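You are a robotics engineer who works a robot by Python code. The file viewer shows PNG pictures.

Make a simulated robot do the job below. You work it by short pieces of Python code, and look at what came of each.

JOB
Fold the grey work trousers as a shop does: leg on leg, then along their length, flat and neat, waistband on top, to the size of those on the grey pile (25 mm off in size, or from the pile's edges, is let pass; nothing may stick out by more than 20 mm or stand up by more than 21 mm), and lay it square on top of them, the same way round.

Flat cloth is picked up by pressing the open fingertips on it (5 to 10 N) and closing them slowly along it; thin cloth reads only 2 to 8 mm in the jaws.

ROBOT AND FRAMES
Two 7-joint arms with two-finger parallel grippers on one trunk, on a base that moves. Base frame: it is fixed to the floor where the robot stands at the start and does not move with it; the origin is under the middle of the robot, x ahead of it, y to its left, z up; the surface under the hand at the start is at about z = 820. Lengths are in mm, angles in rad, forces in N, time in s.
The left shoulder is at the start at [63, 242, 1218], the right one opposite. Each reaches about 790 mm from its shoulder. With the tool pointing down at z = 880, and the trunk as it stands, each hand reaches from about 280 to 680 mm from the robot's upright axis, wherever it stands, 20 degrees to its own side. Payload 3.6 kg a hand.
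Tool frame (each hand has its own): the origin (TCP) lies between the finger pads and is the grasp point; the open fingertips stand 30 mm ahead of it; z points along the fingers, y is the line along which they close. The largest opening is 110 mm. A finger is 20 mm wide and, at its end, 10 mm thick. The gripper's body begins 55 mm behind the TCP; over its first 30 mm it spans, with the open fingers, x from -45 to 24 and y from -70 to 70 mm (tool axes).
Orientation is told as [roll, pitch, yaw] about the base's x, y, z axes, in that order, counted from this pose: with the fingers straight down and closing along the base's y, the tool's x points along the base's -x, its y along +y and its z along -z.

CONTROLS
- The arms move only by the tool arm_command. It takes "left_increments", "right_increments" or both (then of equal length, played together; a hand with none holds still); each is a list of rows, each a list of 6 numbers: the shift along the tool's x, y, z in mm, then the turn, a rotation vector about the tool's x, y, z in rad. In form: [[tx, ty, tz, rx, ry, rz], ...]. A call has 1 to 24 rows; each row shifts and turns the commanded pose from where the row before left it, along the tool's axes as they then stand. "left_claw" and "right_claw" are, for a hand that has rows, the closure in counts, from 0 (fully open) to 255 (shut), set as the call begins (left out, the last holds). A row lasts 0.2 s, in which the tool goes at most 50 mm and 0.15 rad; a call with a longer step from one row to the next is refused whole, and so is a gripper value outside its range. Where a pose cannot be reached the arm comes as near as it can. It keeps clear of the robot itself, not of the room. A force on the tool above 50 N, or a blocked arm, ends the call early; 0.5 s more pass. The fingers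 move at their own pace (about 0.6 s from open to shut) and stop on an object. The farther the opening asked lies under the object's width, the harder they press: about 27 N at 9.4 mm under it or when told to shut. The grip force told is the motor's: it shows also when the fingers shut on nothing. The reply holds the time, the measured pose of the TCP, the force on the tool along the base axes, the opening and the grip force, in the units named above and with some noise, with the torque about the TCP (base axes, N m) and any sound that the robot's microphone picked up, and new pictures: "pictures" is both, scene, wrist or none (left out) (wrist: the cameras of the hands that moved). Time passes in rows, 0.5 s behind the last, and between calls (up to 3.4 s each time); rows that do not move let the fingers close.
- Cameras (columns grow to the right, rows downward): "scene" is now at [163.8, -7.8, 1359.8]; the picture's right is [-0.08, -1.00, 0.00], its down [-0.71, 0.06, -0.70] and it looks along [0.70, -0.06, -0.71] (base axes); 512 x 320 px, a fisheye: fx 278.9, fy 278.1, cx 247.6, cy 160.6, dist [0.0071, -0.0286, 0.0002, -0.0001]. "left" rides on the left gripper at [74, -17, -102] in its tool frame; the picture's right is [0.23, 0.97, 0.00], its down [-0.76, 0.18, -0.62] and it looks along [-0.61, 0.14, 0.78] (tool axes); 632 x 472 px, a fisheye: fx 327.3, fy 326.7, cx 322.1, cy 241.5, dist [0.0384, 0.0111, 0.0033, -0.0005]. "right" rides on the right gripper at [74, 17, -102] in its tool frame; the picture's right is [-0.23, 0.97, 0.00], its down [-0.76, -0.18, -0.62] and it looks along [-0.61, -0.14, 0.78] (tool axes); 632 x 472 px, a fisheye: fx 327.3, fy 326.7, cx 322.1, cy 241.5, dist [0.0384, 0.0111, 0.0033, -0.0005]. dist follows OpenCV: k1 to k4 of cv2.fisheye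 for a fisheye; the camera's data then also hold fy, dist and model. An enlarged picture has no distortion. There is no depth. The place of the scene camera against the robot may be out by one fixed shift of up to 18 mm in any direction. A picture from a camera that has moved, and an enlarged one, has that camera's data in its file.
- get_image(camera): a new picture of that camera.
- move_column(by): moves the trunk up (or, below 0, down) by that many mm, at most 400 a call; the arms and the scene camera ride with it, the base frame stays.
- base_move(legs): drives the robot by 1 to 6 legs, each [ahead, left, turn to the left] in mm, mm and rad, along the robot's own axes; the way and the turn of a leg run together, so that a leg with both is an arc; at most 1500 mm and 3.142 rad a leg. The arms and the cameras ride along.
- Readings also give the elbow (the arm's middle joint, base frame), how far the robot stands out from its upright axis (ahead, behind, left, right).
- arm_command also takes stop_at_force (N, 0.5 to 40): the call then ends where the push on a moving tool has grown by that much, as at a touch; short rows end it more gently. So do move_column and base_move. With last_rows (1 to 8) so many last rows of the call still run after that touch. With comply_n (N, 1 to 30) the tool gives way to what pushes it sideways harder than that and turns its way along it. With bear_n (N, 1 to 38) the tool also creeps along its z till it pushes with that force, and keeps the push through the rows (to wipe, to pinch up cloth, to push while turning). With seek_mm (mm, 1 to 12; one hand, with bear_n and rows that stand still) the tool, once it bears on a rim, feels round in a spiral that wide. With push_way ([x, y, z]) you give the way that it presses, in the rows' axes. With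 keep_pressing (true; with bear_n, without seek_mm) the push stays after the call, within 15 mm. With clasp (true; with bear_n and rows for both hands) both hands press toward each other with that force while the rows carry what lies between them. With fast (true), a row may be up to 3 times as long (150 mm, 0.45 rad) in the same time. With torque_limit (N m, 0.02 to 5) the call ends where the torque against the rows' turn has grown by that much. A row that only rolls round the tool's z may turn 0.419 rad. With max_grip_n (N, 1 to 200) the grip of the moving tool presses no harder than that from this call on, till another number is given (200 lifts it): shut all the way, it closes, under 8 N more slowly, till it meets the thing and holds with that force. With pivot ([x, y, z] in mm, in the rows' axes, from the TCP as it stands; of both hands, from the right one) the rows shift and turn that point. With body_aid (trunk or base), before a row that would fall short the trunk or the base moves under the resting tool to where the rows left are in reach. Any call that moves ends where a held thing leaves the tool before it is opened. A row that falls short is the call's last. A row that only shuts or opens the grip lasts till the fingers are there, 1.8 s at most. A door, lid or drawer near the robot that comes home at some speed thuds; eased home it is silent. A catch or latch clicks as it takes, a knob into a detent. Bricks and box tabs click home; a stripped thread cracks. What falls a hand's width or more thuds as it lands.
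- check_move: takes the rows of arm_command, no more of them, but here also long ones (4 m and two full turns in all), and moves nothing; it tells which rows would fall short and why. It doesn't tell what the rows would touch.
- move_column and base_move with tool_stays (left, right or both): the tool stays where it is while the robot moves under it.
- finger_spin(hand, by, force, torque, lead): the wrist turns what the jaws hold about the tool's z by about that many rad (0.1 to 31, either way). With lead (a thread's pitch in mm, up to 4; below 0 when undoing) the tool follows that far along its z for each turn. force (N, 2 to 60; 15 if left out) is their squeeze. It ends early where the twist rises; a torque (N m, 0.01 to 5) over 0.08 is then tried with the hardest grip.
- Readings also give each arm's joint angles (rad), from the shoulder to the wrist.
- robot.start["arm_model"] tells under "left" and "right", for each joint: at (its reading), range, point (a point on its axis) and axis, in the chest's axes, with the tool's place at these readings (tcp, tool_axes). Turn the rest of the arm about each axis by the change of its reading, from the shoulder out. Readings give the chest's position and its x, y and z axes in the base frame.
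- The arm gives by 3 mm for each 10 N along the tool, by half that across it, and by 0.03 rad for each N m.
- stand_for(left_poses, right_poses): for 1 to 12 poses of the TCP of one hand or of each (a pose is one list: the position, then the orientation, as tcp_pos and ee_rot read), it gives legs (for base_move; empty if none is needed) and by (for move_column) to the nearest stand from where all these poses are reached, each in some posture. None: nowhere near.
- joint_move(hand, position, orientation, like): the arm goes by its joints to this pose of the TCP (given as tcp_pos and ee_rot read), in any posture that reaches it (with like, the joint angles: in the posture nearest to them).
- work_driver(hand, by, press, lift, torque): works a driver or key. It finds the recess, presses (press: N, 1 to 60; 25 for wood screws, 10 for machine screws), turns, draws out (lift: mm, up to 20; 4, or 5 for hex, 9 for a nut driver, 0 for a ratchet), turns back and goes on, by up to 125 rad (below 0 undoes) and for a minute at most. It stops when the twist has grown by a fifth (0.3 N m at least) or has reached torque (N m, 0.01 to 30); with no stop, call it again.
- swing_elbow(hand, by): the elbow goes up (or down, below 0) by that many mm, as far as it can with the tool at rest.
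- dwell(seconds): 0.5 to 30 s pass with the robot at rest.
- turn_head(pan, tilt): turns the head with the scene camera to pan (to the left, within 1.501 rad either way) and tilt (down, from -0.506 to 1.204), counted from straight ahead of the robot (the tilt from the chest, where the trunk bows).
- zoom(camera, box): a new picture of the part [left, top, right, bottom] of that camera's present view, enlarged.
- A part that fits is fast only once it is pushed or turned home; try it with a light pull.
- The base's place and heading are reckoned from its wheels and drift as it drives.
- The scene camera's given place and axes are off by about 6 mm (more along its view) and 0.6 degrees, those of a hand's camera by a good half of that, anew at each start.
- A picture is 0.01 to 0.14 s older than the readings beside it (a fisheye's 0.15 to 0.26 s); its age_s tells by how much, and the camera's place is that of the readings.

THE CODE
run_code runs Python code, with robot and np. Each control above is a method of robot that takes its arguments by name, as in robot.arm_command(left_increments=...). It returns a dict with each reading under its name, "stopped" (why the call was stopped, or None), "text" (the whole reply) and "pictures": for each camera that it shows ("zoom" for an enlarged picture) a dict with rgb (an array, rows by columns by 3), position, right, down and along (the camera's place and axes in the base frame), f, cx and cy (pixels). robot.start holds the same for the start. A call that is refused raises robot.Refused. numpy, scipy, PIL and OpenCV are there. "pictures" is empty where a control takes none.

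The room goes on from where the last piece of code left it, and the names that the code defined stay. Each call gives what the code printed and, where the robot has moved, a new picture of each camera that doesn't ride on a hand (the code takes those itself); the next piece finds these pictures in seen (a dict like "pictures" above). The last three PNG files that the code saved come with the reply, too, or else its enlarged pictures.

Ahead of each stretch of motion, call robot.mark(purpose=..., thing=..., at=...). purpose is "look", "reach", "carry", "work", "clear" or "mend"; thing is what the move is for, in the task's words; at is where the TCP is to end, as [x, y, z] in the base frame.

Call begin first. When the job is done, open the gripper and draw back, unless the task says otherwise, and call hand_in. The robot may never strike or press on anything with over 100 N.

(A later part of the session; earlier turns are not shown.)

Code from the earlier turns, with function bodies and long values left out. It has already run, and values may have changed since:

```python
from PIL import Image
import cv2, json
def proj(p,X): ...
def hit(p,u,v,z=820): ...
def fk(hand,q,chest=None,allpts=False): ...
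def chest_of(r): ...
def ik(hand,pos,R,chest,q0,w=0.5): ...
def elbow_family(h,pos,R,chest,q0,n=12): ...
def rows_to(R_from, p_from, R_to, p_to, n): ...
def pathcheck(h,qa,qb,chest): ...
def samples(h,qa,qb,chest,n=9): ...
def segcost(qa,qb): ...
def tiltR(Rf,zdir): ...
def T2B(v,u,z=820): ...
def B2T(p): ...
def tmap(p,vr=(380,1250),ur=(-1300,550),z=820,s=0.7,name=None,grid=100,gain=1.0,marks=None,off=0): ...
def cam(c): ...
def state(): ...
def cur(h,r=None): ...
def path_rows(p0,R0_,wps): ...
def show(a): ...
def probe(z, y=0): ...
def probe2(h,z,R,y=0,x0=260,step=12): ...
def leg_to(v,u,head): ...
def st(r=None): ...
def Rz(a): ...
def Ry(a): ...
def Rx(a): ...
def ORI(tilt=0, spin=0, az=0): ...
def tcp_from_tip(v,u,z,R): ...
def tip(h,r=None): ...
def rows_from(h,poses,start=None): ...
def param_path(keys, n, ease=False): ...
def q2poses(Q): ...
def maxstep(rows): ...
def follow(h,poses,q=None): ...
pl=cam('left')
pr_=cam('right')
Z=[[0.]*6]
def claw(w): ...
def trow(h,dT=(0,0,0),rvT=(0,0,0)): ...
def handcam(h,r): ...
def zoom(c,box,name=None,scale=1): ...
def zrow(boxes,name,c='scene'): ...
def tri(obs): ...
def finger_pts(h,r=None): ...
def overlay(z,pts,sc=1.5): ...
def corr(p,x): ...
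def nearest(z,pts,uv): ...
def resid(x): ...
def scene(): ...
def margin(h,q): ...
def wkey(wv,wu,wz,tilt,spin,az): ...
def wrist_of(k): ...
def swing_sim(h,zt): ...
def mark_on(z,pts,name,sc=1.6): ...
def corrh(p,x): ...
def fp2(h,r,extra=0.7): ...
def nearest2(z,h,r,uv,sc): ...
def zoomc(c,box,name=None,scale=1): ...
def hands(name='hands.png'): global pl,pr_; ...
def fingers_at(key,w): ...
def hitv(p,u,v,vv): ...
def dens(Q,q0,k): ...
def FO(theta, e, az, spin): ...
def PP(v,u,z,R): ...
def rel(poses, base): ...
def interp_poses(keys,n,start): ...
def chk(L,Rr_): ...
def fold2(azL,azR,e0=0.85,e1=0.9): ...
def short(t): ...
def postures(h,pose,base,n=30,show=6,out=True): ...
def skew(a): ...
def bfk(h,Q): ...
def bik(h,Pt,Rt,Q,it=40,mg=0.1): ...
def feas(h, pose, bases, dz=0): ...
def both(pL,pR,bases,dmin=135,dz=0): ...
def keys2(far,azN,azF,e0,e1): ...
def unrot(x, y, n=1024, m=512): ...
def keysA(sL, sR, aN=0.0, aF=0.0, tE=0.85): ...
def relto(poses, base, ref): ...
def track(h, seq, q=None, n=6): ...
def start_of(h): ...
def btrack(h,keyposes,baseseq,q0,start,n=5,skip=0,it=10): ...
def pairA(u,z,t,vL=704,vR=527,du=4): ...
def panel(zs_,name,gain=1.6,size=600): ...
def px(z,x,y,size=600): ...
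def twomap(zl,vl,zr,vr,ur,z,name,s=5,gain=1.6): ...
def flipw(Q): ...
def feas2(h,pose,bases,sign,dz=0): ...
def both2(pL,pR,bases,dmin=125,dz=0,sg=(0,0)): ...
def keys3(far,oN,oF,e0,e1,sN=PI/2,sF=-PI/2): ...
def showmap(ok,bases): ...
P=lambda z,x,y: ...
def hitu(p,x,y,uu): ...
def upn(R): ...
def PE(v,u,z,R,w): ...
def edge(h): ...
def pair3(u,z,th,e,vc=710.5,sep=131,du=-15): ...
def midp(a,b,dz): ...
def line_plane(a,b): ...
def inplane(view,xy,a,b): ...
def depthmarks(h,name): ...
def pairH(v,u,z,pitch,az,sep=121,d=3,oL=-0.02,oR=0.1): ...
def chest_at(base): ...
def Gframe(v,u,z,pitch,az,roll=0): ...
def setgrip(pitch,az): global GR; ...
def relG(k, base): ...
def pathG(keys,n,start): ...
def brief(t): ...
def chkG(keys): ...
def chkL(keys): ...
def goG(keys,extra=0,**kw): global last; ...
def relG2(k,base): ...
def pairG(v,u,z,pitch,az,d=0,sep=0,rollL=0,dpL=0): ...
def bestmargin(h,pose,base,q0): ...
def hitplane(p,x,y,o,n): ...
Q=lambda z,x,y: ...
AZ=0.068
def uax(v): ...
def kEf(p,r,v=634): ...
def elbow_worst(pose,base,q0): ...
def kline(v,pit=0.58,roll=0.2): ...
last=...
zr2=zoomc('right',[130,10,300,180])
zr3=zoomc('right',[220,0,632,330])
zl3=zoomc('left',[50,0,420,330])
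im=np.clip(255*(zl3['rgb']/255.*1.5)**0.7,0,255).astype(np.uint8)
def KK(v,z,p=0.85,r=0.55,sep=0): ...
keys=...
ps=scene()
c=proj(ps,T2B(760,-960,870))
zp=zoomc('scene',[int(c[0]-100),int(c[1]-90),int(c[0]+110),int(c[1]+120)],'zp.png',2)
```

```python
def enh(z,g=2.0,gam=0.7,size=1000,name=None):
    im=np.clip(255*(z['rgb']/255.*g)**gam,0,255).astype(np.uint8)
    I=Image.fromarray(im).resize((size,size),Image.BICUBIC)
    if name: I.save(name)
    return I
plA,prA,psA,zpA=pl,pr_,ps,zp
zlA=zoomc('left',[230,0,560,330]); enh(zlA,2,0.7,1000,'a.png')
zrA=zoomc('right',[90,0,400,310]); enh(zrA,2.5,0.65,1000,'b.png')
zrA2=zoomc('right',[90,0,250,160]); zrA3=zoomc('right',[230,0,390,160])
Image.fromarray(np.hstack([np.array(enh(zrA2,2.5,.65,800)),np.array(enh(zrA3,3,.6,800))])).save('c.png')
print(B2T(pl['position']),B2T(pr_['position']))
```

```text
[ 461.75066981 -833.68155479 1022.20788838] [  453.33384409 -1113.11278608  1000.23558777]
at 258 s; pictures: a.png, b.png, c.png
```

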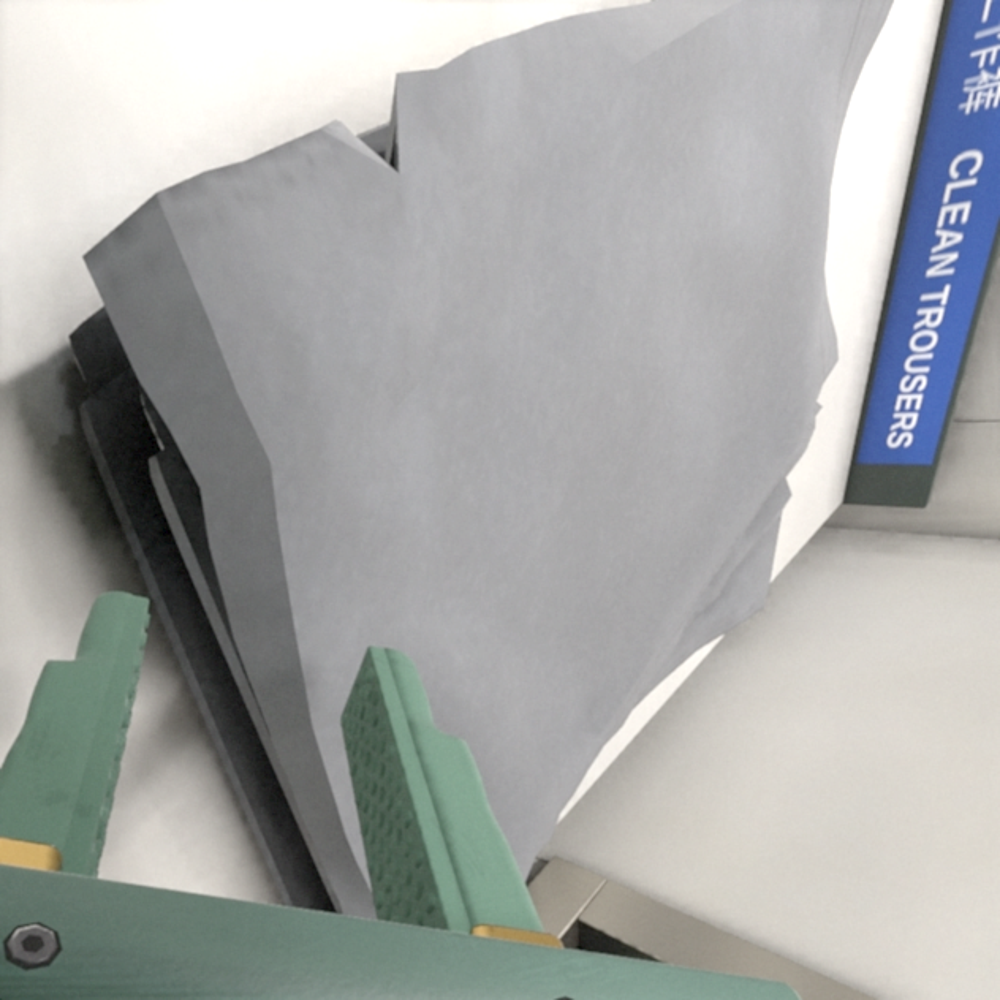

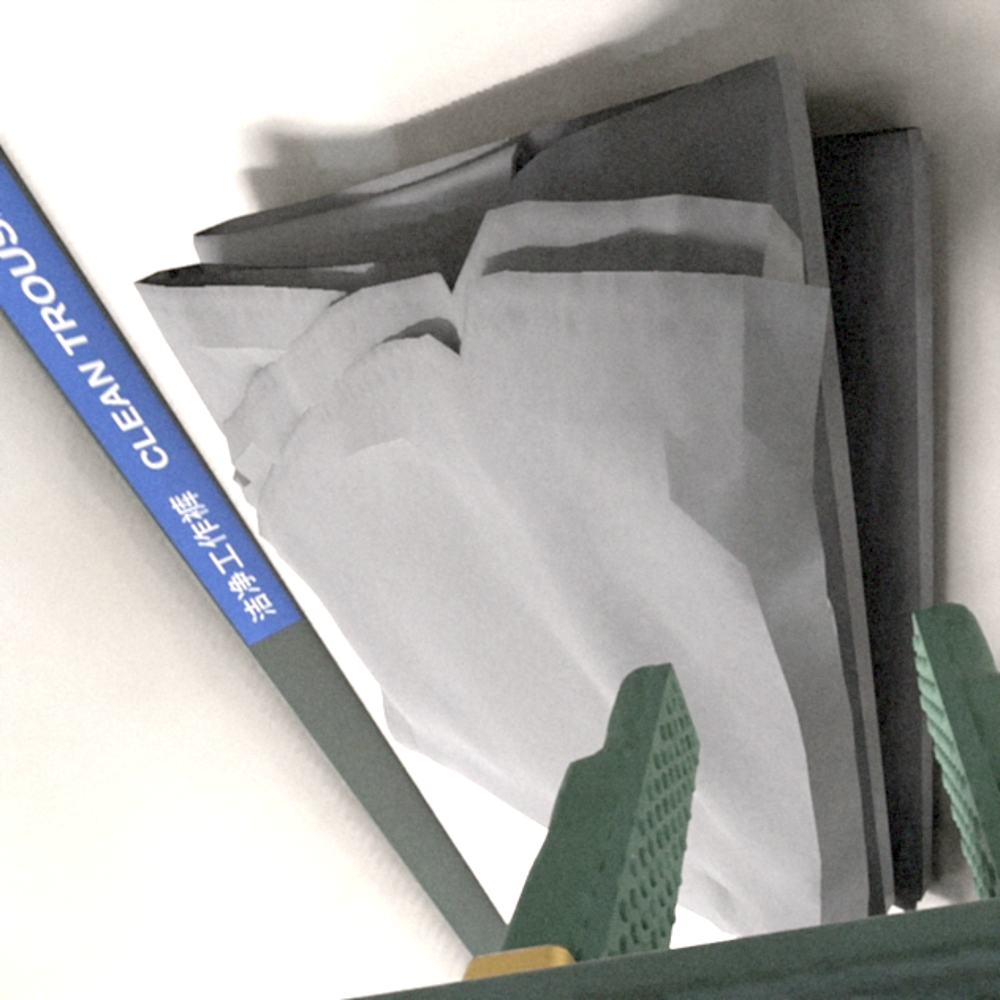

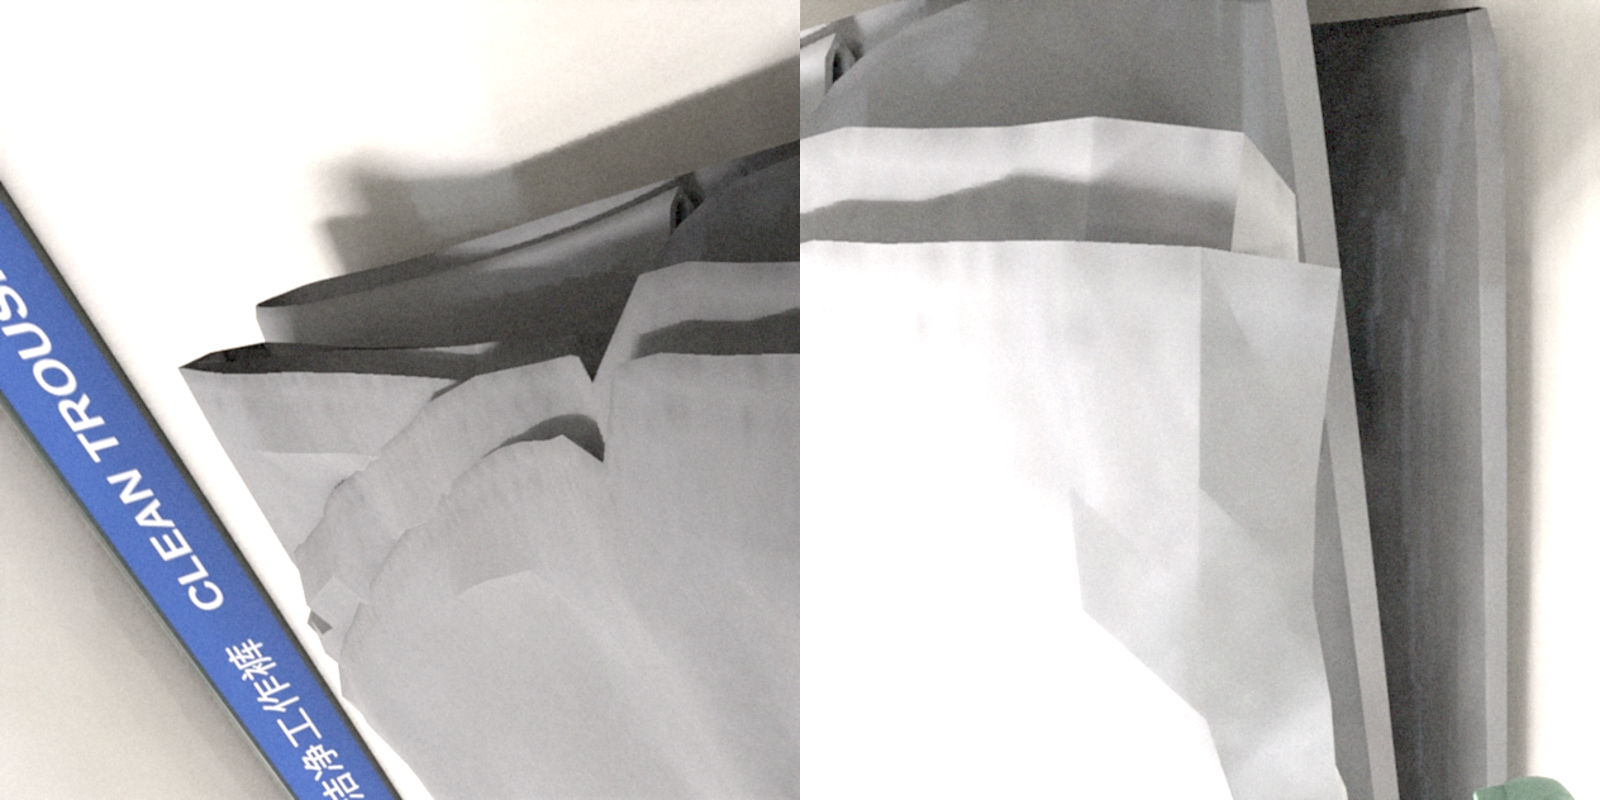

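```python
L_=lambda x,y: px(zlA,x,y,1000); R_=lambda x,y: px(zrA,x,y,1000); S_=lambda x,y: px(zpA,x,y,1024)
print('A-left nose',tri([L_(85,257),S_(489,890)]))
print('A-left ridge',tri([L_(160,192),S_(462,856)]))
print('crotch1',tri([L_(336,121),S_(377,768)]))
print('crotch2',tri([L_(397,73),S_(352,738)]))
print('crotch notch',tri([L_(397,171),S_(400,734)]))
print('pile low AL',tri([L_(70,337),S_(510,908)]))
print('Bright',tri([L_(764,609),R_(135,283)]))
print('wbR',tri([L_(822,404),R_(244,487)]),tri([L_(837,357),R_(258,531)]),tri([L_(791,495),R_(222,426)]))
for nm,o in dict(AR_top=R_(829,289),AR_top2=R_(742,277),AR_under=R_(769,205),AR_under2=R_(801,243),pileAR=R_(778,56),pileAR2=R_(796,60),pileARlow=R_(918,127),u1=R_(487,213),u2=R_(525,202),notch=R_(453,293),pk=R_(441,272),pileB=R_(195,235),ridge1=R_(668,500),ridge2=R_(750,570)).items():
    print(nm,[(z,B2T(hit(*o,z))[:2].round().tolist()) for z in (838,850,857,868,878,888,898)])
def epi(o,zt,name,g=2,gam=.7):
    I=np.array(enh(zt,g,gam,1000)); s=1000/zt['rgb'].shape[1]
    for oo in o:
        for z in range(850,915,10):
            q=proj(zt,hit(*oo,z))*s; cv2.circle(I,(int(q[0]),int(q[1])),2,(255,0,0),-1); cv2.putText(I,str(z)[1:],(int(q[0])+4,int(q[1])),cv2.FONT_HERSHEY_SIMPLEX,0.4,(255,0,0),1)
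    Image.fromarray(I).save(name)
epi([L_(271,465),L_(200,487),L_(160,192),L_(287,600)],zrA,'b.png',2.5,.65)
```

```text
A-left nose (array([ 544.7, -830.5,  873.6]), array([0.7, 0.7]))
A-left ridge (array([ 556. , -825.4,  887. ]), array([0.9, 0.9]))
crotch1 (array([ 625.8, -822. ,  866.2]), array([0.1, 0.1]))
crotch2 (array([ 640.1, -817.8,  873.8]), array([0.3, 0.3]))
crotch notch (array([ 626.3, -834.7,  881.4]), array([0.4, 0.4]))
pile low AL (array([ 551.1, -843.3,  841.5]), array([1.2, 1.2]))
Bright (array([  868.1, -1076.6,   890.6]), array([0.9, 0.9]))
wbR (array([ 917.7, -987.2,  884.4]), array([0.5, 0.5])) (array([ 918.8, -965.9,  888.3]), array([2., 2.])) (array([  886.6, -1020.9,   886.9]), array([0.2, 0.2]))
AR_top [(838, [578.0, -1072.0]), (850, [569.0, -1075.0]), (857, [563.0, -1076.0]), (868, [555.0, -1079.0]), (878, [547.0, -1082.0]), (888, [539.0, -1084.0]), (898, [532.0, -1087.0])]
AR_top2 [(838, [604.0, -1073.0]), (850, [593.0, -1076.0]), (857, [586.0, -1078.0]), (868, [576.0, -1081.0]), (878, [567.0, -1083.0]), (888, [558.0, -1085.0]), (898, [548.0, -1088.0])]
AR_under [(838, [593.0, -1087.0]), (850, [583.0, -1089.0]), (857, [577.0, -1090.0]), (868, [567.0, -1092.0]), (878, [559.0, -1093.0]), (888, [550.0, -1095.0]), (898, [541.0, -1097.0])]
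AR_under2 [(838, [585.0, -1080.0]), (850, [575.0, -1082.0]), (857, [569.0, -1084.0]), (868, [560.0, -1086.0]), (878, [552.0, -1088.0]), (888, [544.0, -1090.0]), (898, [536.0, -1092.0])]
pileAR [(838, [587.0, -1110.0]), (850, [577.0, -1110.0]), (857, [571.0, -1110.0]), (868, [562.0, -1111.0]), (878, [554.0, -1111.0]), (888, [546.0, -1111.0]), (898, [537.0, -1111.0])]
pileAR2 [(838, [582.0, -1109.0]), (850, [573.0, -1109.0]), (857, [567.0, -1110.0]), (868, [558.0, -1110.0]), (878, [551.0, -1110.0]), (888, [543.0, -1110.0]), (898, [535.0, -1111.0])]
pileARlow [(838, [555.0, -1098.0]), (850, [547.0, -1099.0]), (857, [543.0, -1100.0]), (868, [536.0, -1101.0]), (878, [530.0, -1102.0]), (888, [523.0, -1103.0]), (898, [517.0, -1103.0])]
u1 [(838, [703.0, -1087.0]), (850, [684.0, -1089.0]), (857, [673.0, -1090.0]), (868, [656.0, -1092.0]), (878, [641.0, -1093.0]), (888, [626.0, -1095.0]), (898, [610.0, -1096.0])]
u2 [(838, [682.0, -1089.0]), (850, [665.0, -1091.0]), (857, [656.0, -1092.0]), (868, [640.0, -1093.0]), (878, [626.0, -1095.0]), (888, [612.0, -1096.0]), (898, [598.0, -1098.0])]
notch [(838, [737.0, -1065.0]), (850, [716.0, -1069.0]), (857, [704.0, -1071.0]), (868, [685.0, -1074.0]), (878, [667.0, -1077.0]), (888, [650.0, -1080.0]), (898, [632.0, -1083.0])]
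pk [(838, [740.0, -1071.0]), (850, [719.0, -1074.0]), (857, [707.0, -1076.0]), (868, [687.0, -1079.0]), (878, [669.0, -1082.0]), (888, [652.0, -1084.0]), (898, [634.0, -1087.0])]
pileB [(838, [942.0, -1081.0]), (850, [906.0, -1083.0]), (857, [885.0, -1085.0]), (868, [851.0, -1087.0]), (878, [821.0, -1089.0]), (888, [791.0, -1091.0]), (898, [761.0, -1093.0])]
ridge1 [(838, [650.0, -1010.0]), (850, [636.0, -1017.0]), (857, [627.0, -1022.0]), (868, [614.0, -1029.0]), (878, [602.0, -1035.0]), (888, [590.0, -1042.0]), (898, [577.0, -1048.0])]
ridge2 [(838, [617.0, -993.0]), (850, [605.0, -1001.0]), (857, [598.0, -1007.0]), (868, [587.0, -1015.0]), (878, [577.0, -1022.0]), (888, [567.0, -1030.0]), (898, [557.0, -1037.0])]
at 258 s; pictures: b.png
```

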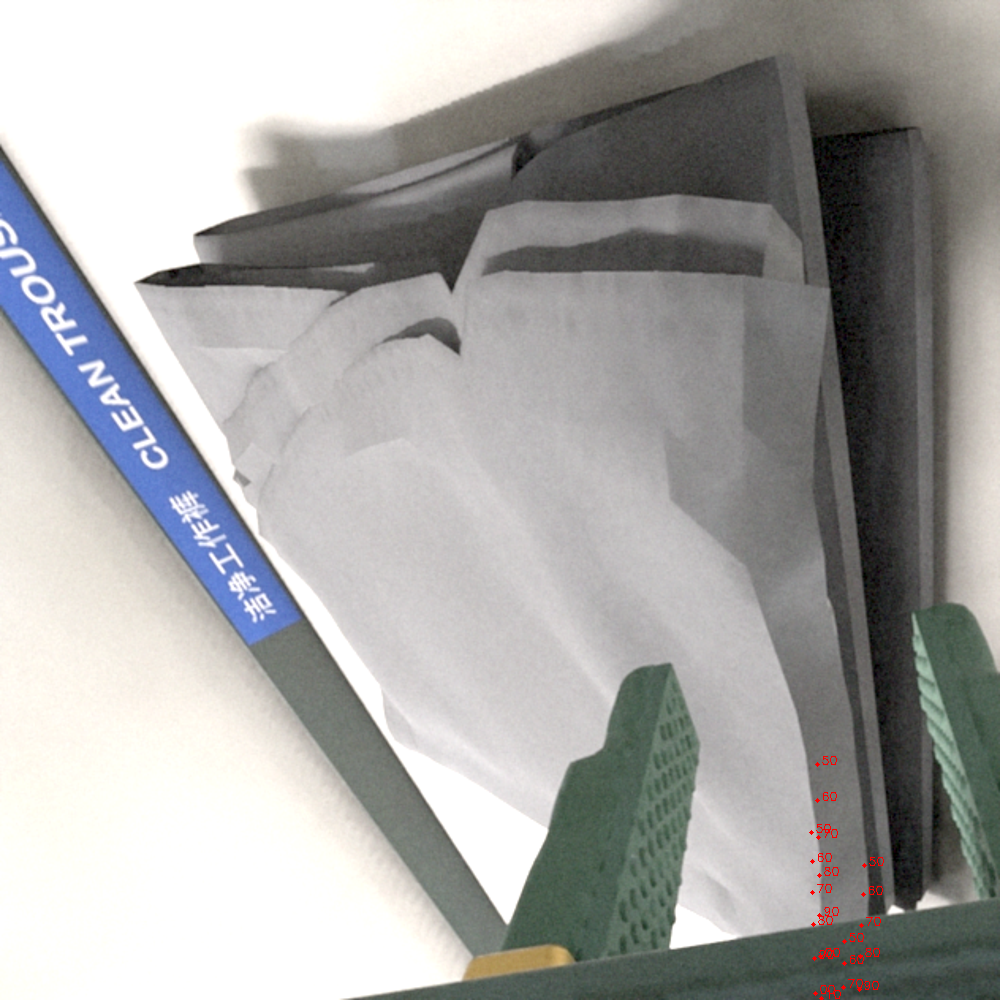

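```python
def LP(v,u,z,pitch,az,roll):
    R=pairG(0,0,0,pitch,az,0,0,roll)[0][1]
    return PP(v,u,z,R)
print(B2T(ps['position']))
base=(151,-605,-0.548)
qL=np.array(last['left_joint angles'])
for k in [(620,-690,960,0.7,-0.75,0.3),(620,-690,960,0.7,-0.75,0.0),(650,-680,930,0.5,-0.8,0.0),(650,-680,930,0.5,-0.8,0.3),(680,-680,920,0.35,-0.9,0.0),(700,-680,920,0.35,-1.0,0.3)]:
    T=LP(*k); r=bestmargin('left',T,base,qL)
    Lp=interp_poses([LP(545,-820,955,0.8,-0.2,0.5),T],10,cur('left'))
    print(k,r[0].round(2),round(r[1],1),round(r[2],2),r[3].round(),brief(chk(Lp,None)),maxstep(rows_from('left',Lp)))
```

```text
[ 328.20286135 -712.09585563 1262.08897272]
(620, -690, 960, 0.7, -0.75, 0.3) [ 2.25  0.89 -2.19  2.5  -2.75  1.29  2.56] 42.9 0.01 [ 642. -353. 1219.] left rows 8, 9, 10 joint 4, 5 at its end  21.0mm (np.float64(26.3), np.float64(0.073))
(620, -690, 960, 0.7, -0.75, 0.0) [ 2.12  0.94 -2.04  2.5  -2.77  1.37  2.75] 42.9 0.01 [ 646. -345. 1193.] left rows 8, 9, 10 joint 4, 5, 7 at its end  20.0mm (np.float64(26.3), np.float64(0.069))
(650, -680, 930, 0.5, -0.8, 0.0) [ 0.09  0.73 -0.07  2.5  -2.85  1.23  1.57] 41.8 0.01 [ 467. -271.  900.] left rows 6, 7, 8, 9, 10 joint 5, 7 at its end  10.0mm (np.float64(29.2), np.float64(0.086))
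(650, -680, 930, 0.5, -0.8, 0.3) [ 0.09  0.73 -0.07  2.5  -2.85  1.23  1.27] 41.8 0.01 [ 467. -271.  900.] left rows 6, 7, 8, 9, 10 joint 5, 7 at its end  3.0mm (np.float64(29.5), np.float64(0.088))
(680, -680, 920, 0.35, -0.9, 0.0) [-0.01  0.27  0.11  2.45 -2.85  1.2   1.04] 7.0 0.01 [ 372. -355.  835.] left rows 5, 6, 7, 8, 9, 10 joint 5, 7 at its end  6.0mm (np.float64(34.3), np.float64(0.103))
(700, -680, 920, 0.35, -1.0, 0.3) [ 0.05  0.53  0.05  2.37 -2.7   1.06  0.91] 0.0 0.15 [ 429. -304.  865.] left rows 5, 6, 7, 8, 9, 10 joint 5, 7 at its end  8.0mm (np.float64(37.8), np.float64(0.113))
at 258 s; pictures: scene
```

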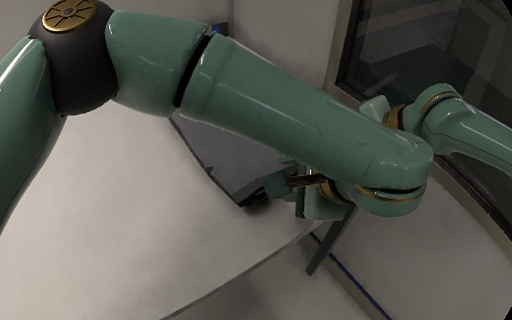

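```python
def occl(h,q,base,p,pts,rad=62):
    ch=chest_at(base); tcp,R,J=fk(h,q,ch,True)
    segs=[(J[1],J[3],75),(J[3],J[5],rad),(J[5],tcp-55*R[:,2],70),(tcp-55*R[:,2],tcp+30*R[:,2],30),(tcp+R@np.array([74,0,-102.]),tcp-100*R[:,2],30)]
    out=1e9
    for X in pts:
        a=p['position']; b=T2B(*X); ts=np.linspace(0,1,40)[:,None]; Lp=a+(b-a)*ts
        for s0,s1,r in segs:
            d=s1-s0; t=np.clip(((Lp-s0)@d)/(d@d),0,1)[:,None]; out=min(out,np.linalg.norm(Lp-s0-t*d,axis=1).min()-r)
    return round(out)
corn=[(940,-810,860),(750,-815,860),(545,-825,860),(560,-1114,857),(905,-1090,860),(945,-990,860),(750,-960,870)]
for k in [(800,-700,960,0.8,-0.9,0.3),(800,-700,960,0.8,-0.9,0.55),(780,-700,960,1.0,-0.9,0.55),(820,-720,930,0.7,-1.0,0.55),(840,-720,930,0.7,-1.2,0.55),(820,-720,930,0.9,-1.3,0.55),(800,-680,960,0.8,-0.6,0.3),(780,-680,960,0.9,-0.6,0.55)]:
    T=LP(*k); r=bestmargin('left',T,base,qL)
    Lp=interp_poses([LP(570,-850,965,0.9,-0.1,0.55),T],12,cur('left'))
    print(k,r[0].round(2),round(r[1],1),round(r[2],2),r[3].round(),occl('left',r[0],base,ps,corn),brief(chk(Lp,None)),maxstep(rows_from('left',Lp)),B2T(T[0]+T[1]@np.array([74,-17,-102])).round())
print(occl('right',np.array(last['right_joint angles']),base,ps,corn))
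```

```text
(800, -700, 960, 0.8, -0.9, 0.3) [ 1.97  1.11 -1.87  1.98 -2.24  0.89  1.75] 0.0 0.53 [ 632. -301. 1159.] 57 OK (np.float64(31.5), np.float64(0.07)) [ 808. -584. 1058.]
(800, -700, 960, 0.8, -0.9, 0.55) [ 2.02  1.1  -1.94  1.98 -2.23  0.87  1.52] 0.0 0.53 [ 632. -302. 1166.] 57 OK (np.float64(31.5), np.float64(0.088)) [ 814. -596. 1071.]
(780, -700, 960, 1.0, -0.9, 0.55) [ 1.97  1.03 -1.8   1.93 -2.11  1.17  1.32] 0.0 0.58 [ 642. -323. 1166.] 50 OK (np.float64(30.1), np.float64(0.089)) [ 808. -615. 1083.]
(820, -720, 930, 0.7, -1.0, 0.55) [ 1.99  1.05 -2.07  1.86 -2.21  0.53  1.57] 0.0 0.5 [ 640. -317. 1161.] 41 OK (np.float64(33.1), np.float64(0.099)) [ 838. -609. 1033.]
(840, -720, 930, 0.7, -1.2, 0.55) [ 1.54  1.07 -1.46  1.66 -1.75  0.73  0.68] 0.0 0.86 [ 637. -314. 1098.] 43 OK (np.float64(38.5), np.float64(0.116)) [ 880. -615. 1033.]
(820, -720, 930, 0.9, -1.3, 0.55) [ 1.62  1.   -1.46  1.61 -1.79  1.05  0.53] 0.0 0.9 [ 647. -335. 1109.] 41 OK (np.float64(40.8), np.float64(0.123)) [ 876. -641. 1047.]
(800, -680, 960, 0.8, -0.6, 0.3) [ 2.15  1.06 -2.09  2.09 -2.53  1.08  2.22] 0.0 0.33 [ 633. -311. 1187.] 65 OK (np.float64(31.9), np.float64(0.058)) [ 774. -566. 1058.]
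(780, -680, 960, 0.9, -0.6, 0.55) [ 2.18  1.03 -2.08  2.1  -2.4   1.16  1.9 ] 0.0 0.42 [ 635. -318. 1195.] 59 OK (np.float64(30.7), np.float64(0.056)) [ 772. -583. 1077.]
-35
at 258 s; pictures: scene
```

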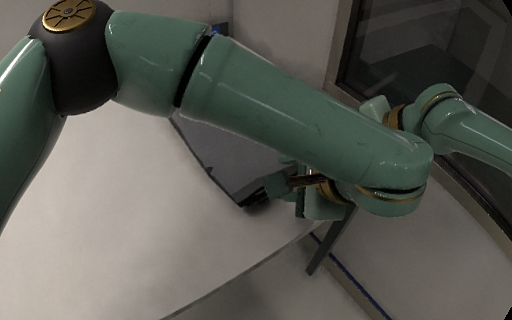

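```python
T=LP(790,-705,950,0.75,-0.9,0.3)
Lp=interp_poses([LP(560,-860,960,0.88,-0.05,0.55),T],11,cur('left'))
t=chk(Lp,None); rows=rows_from('left',Lp); print(brief(t),maxstep(rows))
if 'every row' in t:
    robot.mark(purpose="clear",thing="folded grey work trousers on the grey pile",at=[float(x) for x in T[0]])
    last=robot.arm_command(left_increments=rows+Z*2); st()
hands(); ps=scene()
zp=zoomc('scene',[int(c[0]-100),int(c[1]-85),int(c[0]+110),int(c[1]+125)],'zp.png',2)
tmap(zp,(480,1000),(-1180,-740),872,2.0,'map.png',50,2.0)
```

```text
OK (np.float64(33.3), np.float64(0.08))
t 260.9 stopped None base [ 151. -605.] -0.548 chest z 1138.9
  left [ 776.9 -686.5  972. ] F [0.1, -0.1, 0.2] T [0.01, 0.03, -0.03] w 44.6 g 0.0 q [2.023, 1.11, -1.993, 2.042, -2.379, 0.812, 1.944] el [ 631. -300. 1165.]
  right [  515.7 -1028.7   933.9] F [-0.1, 0.9, 0.2] T [-0.1, 0.01, -0.11] w 44.6 g 0.1 q [1.557, 1.025, -1.511, 2.086, 1.407, -1.005, -0.822] el [  130. -1169.  1098.]
at 261 s; pictures: scene, hands.png, zp.png, map.png
```

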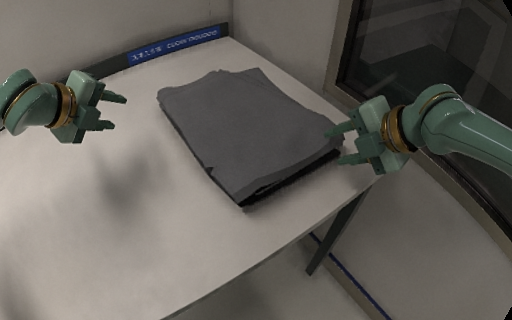

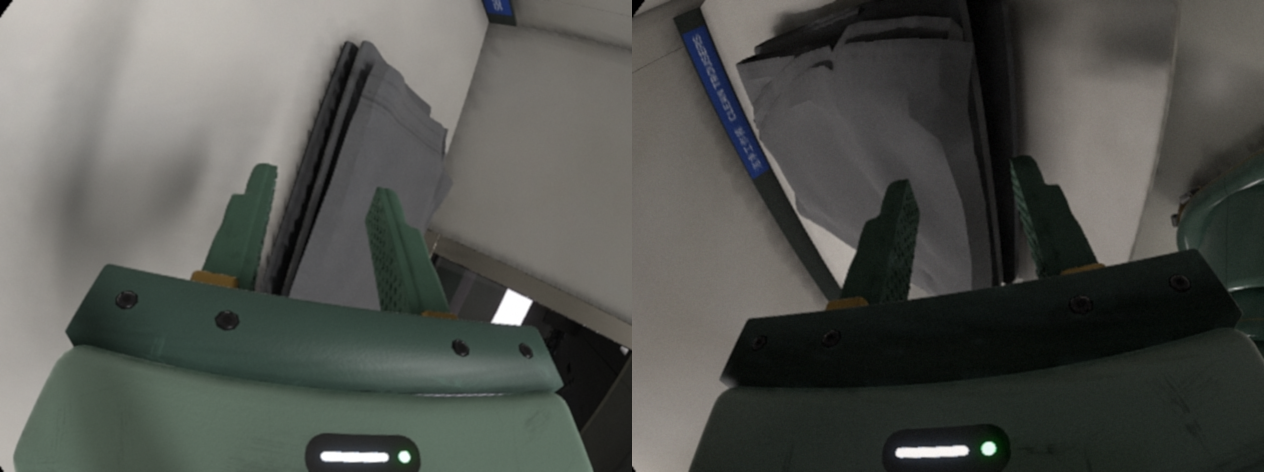

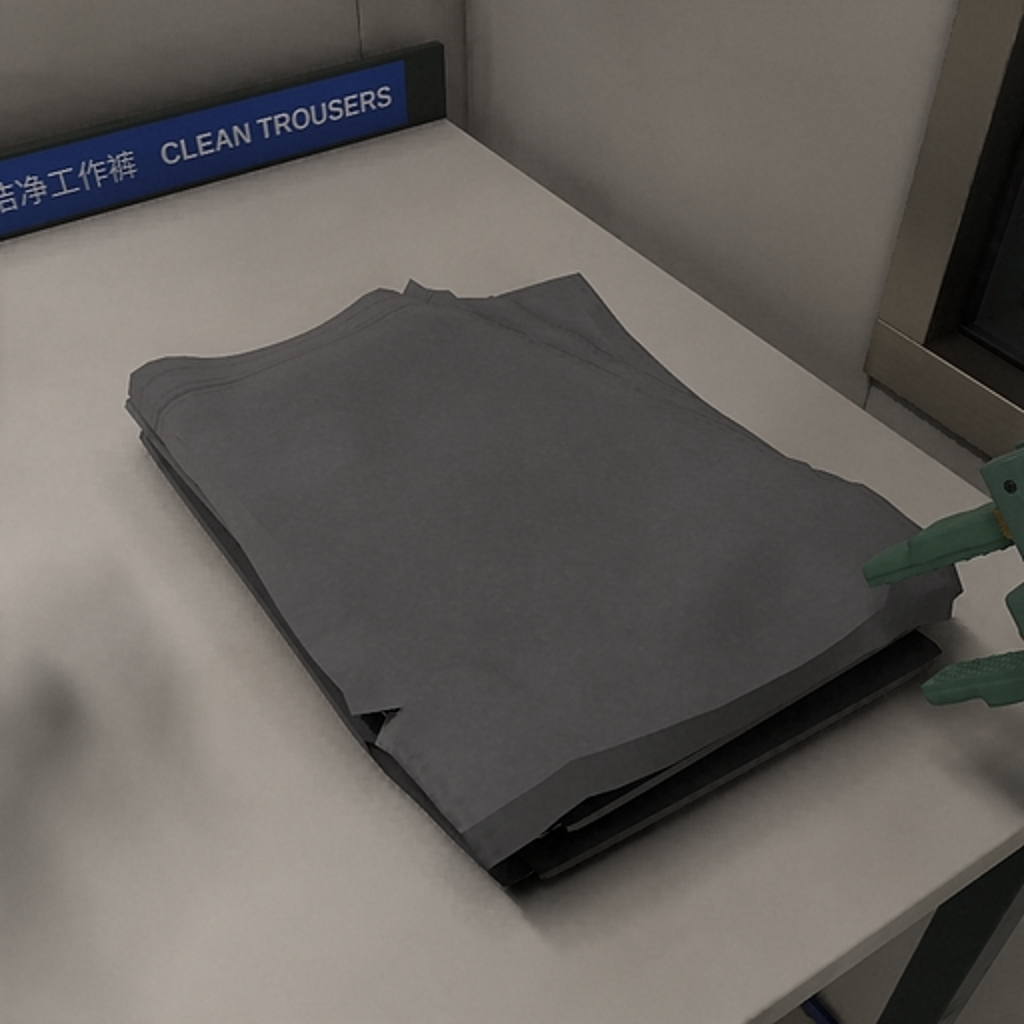

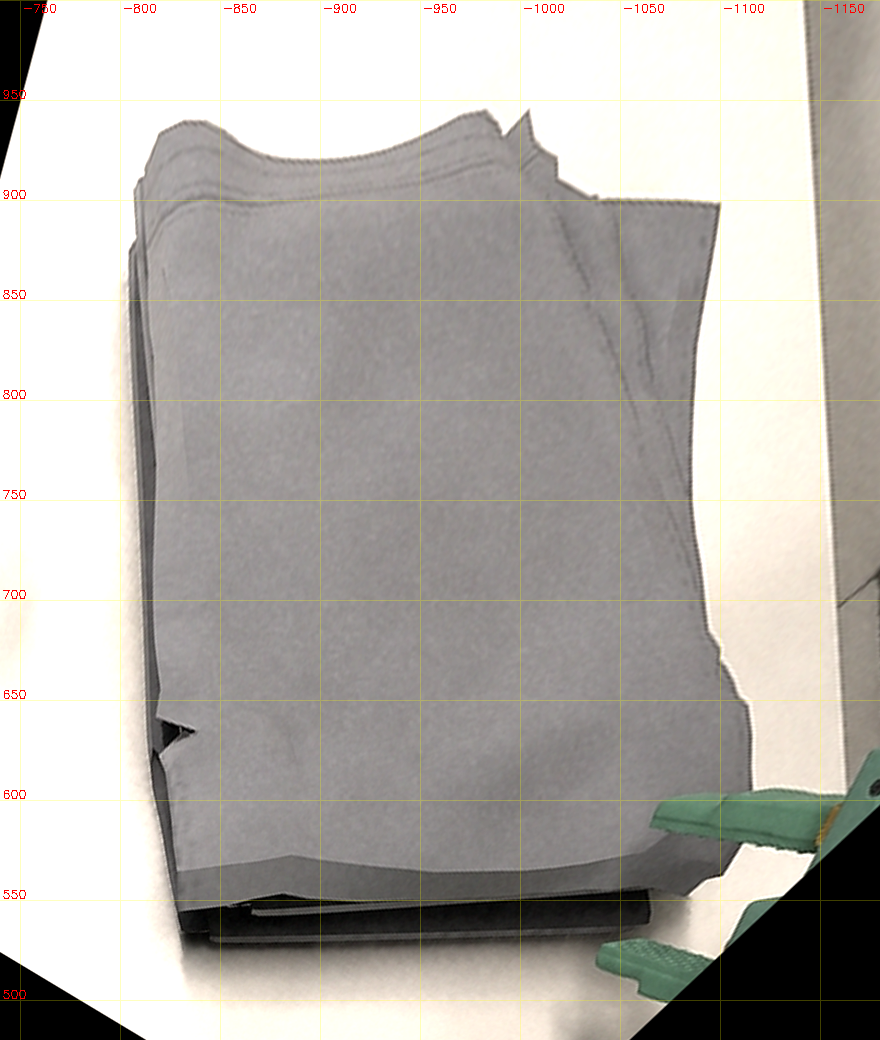

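```python
plB,prB,psB,zpB=pl,pr_,ps,zp
zlB=zoomc('left',[290,20,490,220]); enh(zlB,2,0.7,1000,'a.png')
cc=proj(ps,T2B(915,-900,875))
zsB=zoomc('scene',[int(cc[0]-48),int(cc[1]-48),int(cc[0]+48),int(cc[1]+48)]); enh(zsB,2,0.7,1000,'b.png')
cc=proj(ps,T2B(620,-1090,875))
zsC=zoomc('scene',[int(cc[0]-40),int(cc[1]-40),int(cc[0]+40),int(cc[1]+40)]); enh(zsC,2.5,0.7,1000,'c.png')
print(B2T(pl['position']))
```

```text
[ 795.407563   -584.44691283 1042.19978921]
at 261 s; pictures: a.png, b.png, c.png
```

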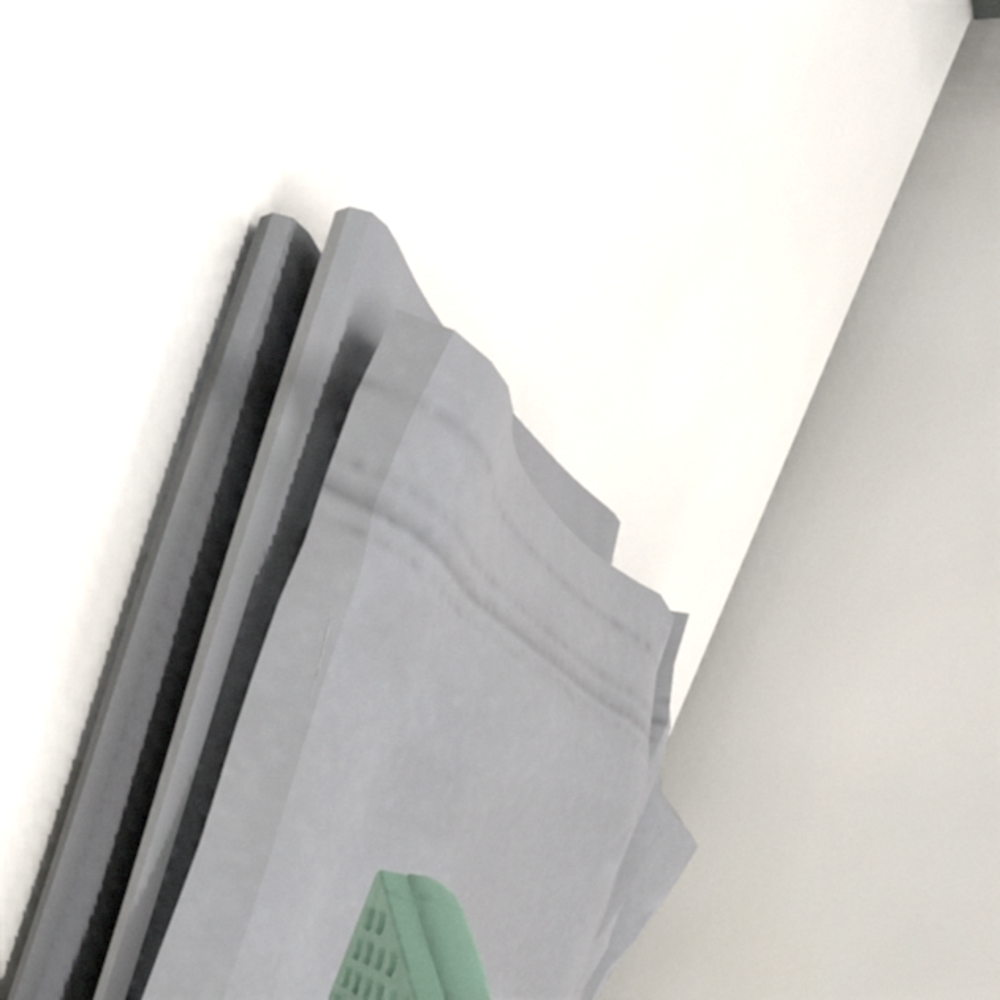

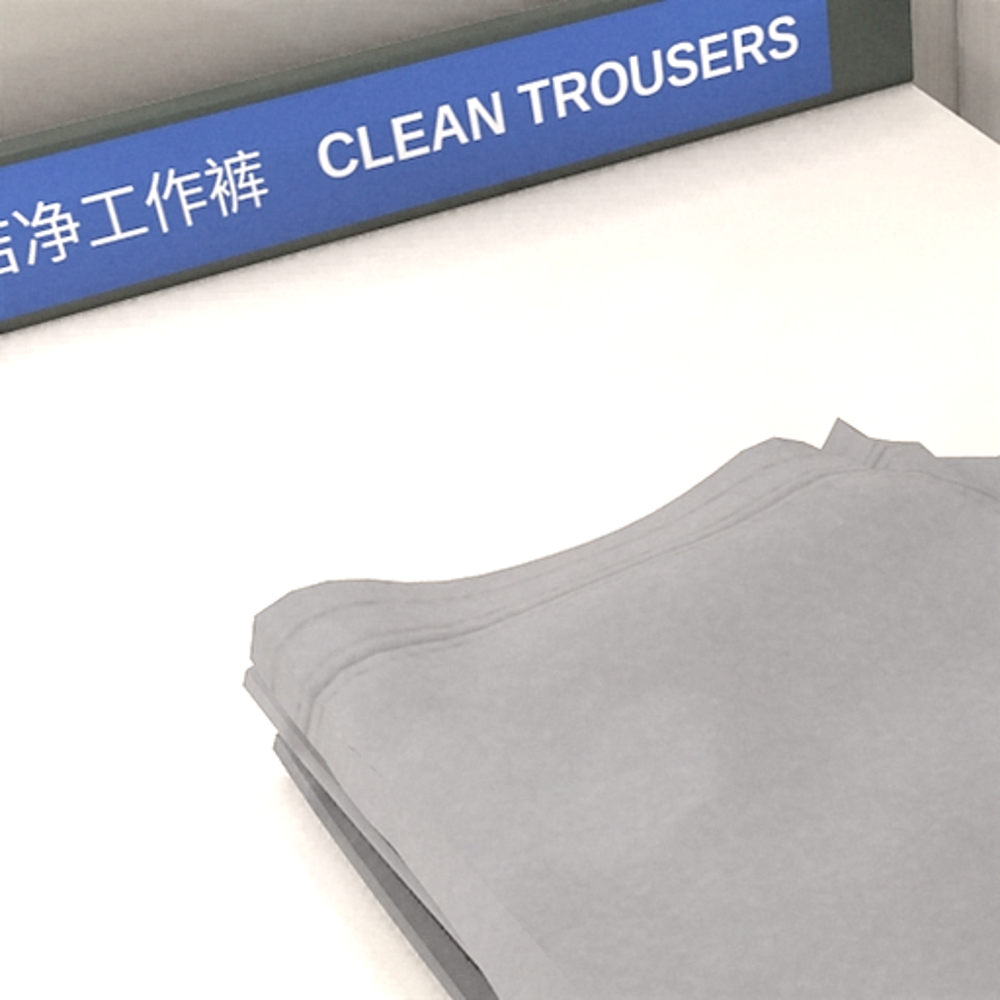

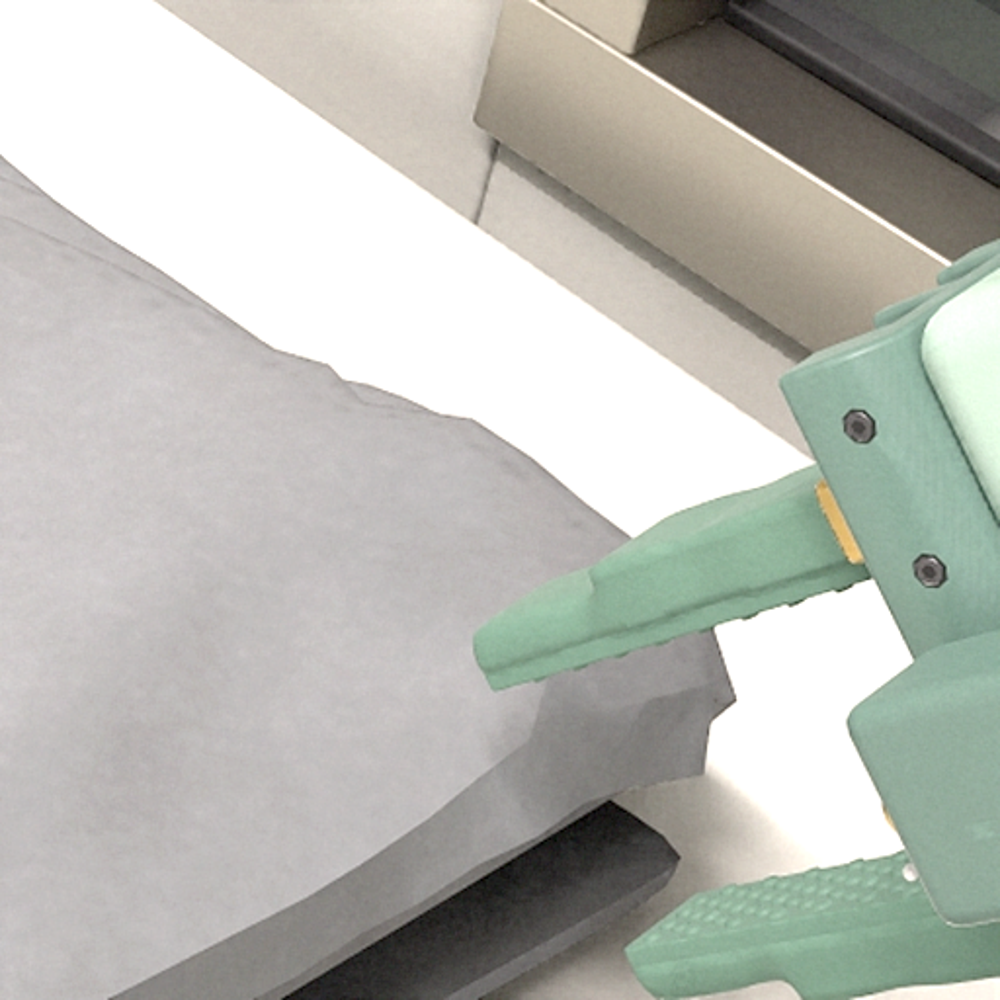

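```python
LB=lambda x,y: px(zlB,x,y,1000); SB=lambda x,y: px(zsB,x,y,1000); SC=lambda x,y: px(zsC,x,y,1000); SP=lambda x,y: px(zpB,x,y,1024)
def pf(X): 
    v,u=X[0]-750,X[1]+960; c_,s_=np.cos(AZ),np.sin(AZ)
    return np.array([c_*v+s_*u,-s_*v+c_*u,X[2]]).round()
M={}
def T3(nm,obs):
    X,r=tri(obs); M[nm]=X; print(f'{nm:22s}',X,r,'pile frame',pf(X))
T3('pile wbL top',[LB(351,208),SB(246,670)])
T3('pile wbL side',[LB(336,211),SB(244,684)])
T3('pile low wbL',[LB(272,213),SB(277,735)])
T3('my wbL nose',[LB(396,310),SB(252,659)])
T3('my wbL up',[LB(452,331),SB(254,617)])
T3('my wbL up2',[LB(490,361),SB(296,589)])
T3('my wbL up3',[LB(507,388),SB(335,580)])
T3('my wbR top leg',[LB(661,597),SB(775,437)])
T3('my wbR low leg',[LB(689,613),SB(838,418)])
T3('my Bright',[LB(696,846),SP(579,273)])
T3('my Bright',[LB(696,846),R_(135,283)])
T3('my AR nose',[SC(704,772),R_(829,289)])
T3('my AR ridge',[SC(735,700),R_(742,277)])
T3('my AR ridge b',[SC(735,700),R_(769,205)])
T3('my AR ridge c',[SC(735,700),R_(801,243)])
T3('pile low AR',[SC(680,857),R_(918,127)])
T3('my r-edge pk',[SC(470,419),R_(487,213)])
T3('my r-edge pk',[SC(470,419),R_(525,202)])
T3('my r-edge pk',[SC(328,364),R_(441,272)])
T3('A ridge pk',[SP(572,759),L_(271,465)])
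T3('A nose pk',[SP(587,796),L_(200,487)])
T3('A ridge r',[SC(531,737),R_(750,570)])
T3('A ridge r2',[SC(546,682),R_(668,500)])
T3('A-left nose',[L_(85,257),S_(489,890)])
T3('A-left ridge',[L_(160,192),S_(462,856)])
T3('crotch1',[L_(336,121),S_(377,768)])
T3('crotch2',[L_(397,73),S_(352,738)])
T3('pile AL top',[L_(149,459),SP(567,827)])
T3('pile low AL',[L_(70,337),S_(510,908)])
print('pile wbR',[(z,pf(B2T(hit(*LB(619,523),z)))) for z in (850,857)])
print('pile AR',[(z,pf(B2T(hit(*R_(778,56),z)))) for z in (850,857)],[(z,pf(B2T(hit(*R_(796,60),z)))) for z in (850,857)])
print('pile B',[(z,pf(B2T(hit(*R_(195,235),z)))) for z in (850,857)])
```

```text
pile wbL top           [ 938.4 -813.5  849.2] [3.2 3.2] pile frame [198. 133. 849.]
pile wbL side          [ 936.5 -811.7  846.8] [2.9 2.9] pile frame [196. 135. 847.]
pile low wbL           [ 939.1 -816.7  825.2] [3.4 3.4] pile frame [198. 130. 825.]
my wbL nose            [ 917.  -812.9  868.6] [1.1 1.1] pile frame [177. 135. 869.]
my wbL up              [ 915.3 -816.2  881.6] [1.2 1.2] pile frame [175. 132. 882.]
my wbL up2             [ 916.4 -829.   885. ] [1.4 1.4] pile frame [175. 119. 885.]
my wbL up3             [ 916.2 -839.6  884.6] [1.2 1.2] pile frame [174. 109. 885.]
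my wbR top leg         [ 923.4 -974.3  881.8] [2.6 2.6] pile frame [172. -26. 882.]
my wbR low leg         [ 926.7 -996.4  881.8] [0.9 0.9] pile frame [174. -48. 882.]
my Bright              [  871.4 -1082.9   888.1] [1.1 1.1] pile frame [ 113. -131.  888.]
my Bright              [  870.1 -1076.3   890.1] [0.9 0.9] pile frame [ 112. -124.  890.]
my AR nose             [  550.1 -1080.8   874.2] [0. 0.] pile frame [-208. -107.  874.]
my AR ridge            [  553.9 -1085.7   889.1] [2. 2.] pile frame [-204. -112.  889.]
my AR ridge b          [  557.4 -1093.6   879.5] [0.1 0.1] pile frame [-201. -120.  880.]
my AR ridge c          [  552.7 -1089.    882. ] [2.8 2.8] pile frame [-206. -115.  882.]
pile low AR            [  557.6 -1097.5   834.9] [0.8 0.8] pile frame [-201. -124.  835.]
my r-edge pk           [  631.7 -1095.1   887. ] [2.6 2.6] pile frame [-127. -127.  887.]
my r-edge pk           [  631.3 -1096.5   881.7] [6.5 6.5] pile frame [-128. -128.  882.]
my r-edge pk           [  659.7 -1083.9   886. ] [2.3 2.3] pile frame [ -99. -117.  886.]
A ridge pk             [ 551.4 -871.7  905.7] [0.2 0.2] pile frame [-192.  102.  906.]
A nose pk              [ 541.2 -872.4  893.8] [0.5 0.5] pile frame [-202.  102.  894.]
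A ridge r              [  556.2 -1037.8   899. ] [0.5 0.5] pile frame [-199.  -64.  899.]
A ridge r2             [  568.1 -1050.7   901.1] [3.6 3.6] pile frame [-188.  -78.  901.]
A-left nose            [ 544.7 -830.5  873.6] [0.7 0.7] pile frame [-196.  143.  874.]
A-left ridge           [ 556.  -825.4  887. ] [0.9 0.9] pile frame [-184.  147.  887.]
crotch1                [ 625.8 -822.   866.2] [0.1 0.1] pile frame [-115.  146.  866.]
crotch2                [ 640.1 -817.8  873.8] [0.3 0.3] pile frame [-100.  149.  874.]
pile AL top            [ 551.4 -871.3  859.9] [0. 0.] pile frame [-192.  102.  860.]
pile low AL            [ 551.1 -843.3  841.5] [1.2 1.2] pile frame [-191.  130.  842.]
pile wbR [(850, array([195., -41., 850.])), (857, array([190., -26., 857.]))]
pile AR [(850, array([-183., -138.,  850.])), (857, array([-189., -138.,  857.]))] [(850, array([-187., -137.,  850.])), (857, array([-193., -137.,  857.]))]
pile B [(850, array([ 147., -134.,  850.])), (857, array([ 126., -134.,  857.]))]
at 261 s; pictures: none, as the robot has not moved
```

```python
cc=proj(ps,T2B(560,-880,880))
zsD=zoomc('scene',[int(cc[0]-42),int(cc[1]-42),int(cc[0]+42),int(cc[1]+42)]); enh(zsD,3.5,0.6,1100,'a.png')
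cc=proj(ps,T2B(560,-1010,880))
zsE=zoomc('scene',[int(cc[0]-42),int(cc[1]-42),int(cc[0]+42),int(cc[1]+42)]); enh(zsE,3.5,0.6,1100,'b.png')
im=zlA['rgb'].astype(float); n=im.shape[0]
crop=im[int(.15*n):int(.75*n),0:int(.4*n)]
Image.fromarray(np.clip(255*(crop/255*3.5)**0.6,0,255).astype(np.uint8)).resize((800,1200),Image.BICUBIC).save('c.png')
```

```text
at 261 s; pictures: a.png, b.png, c.png
```

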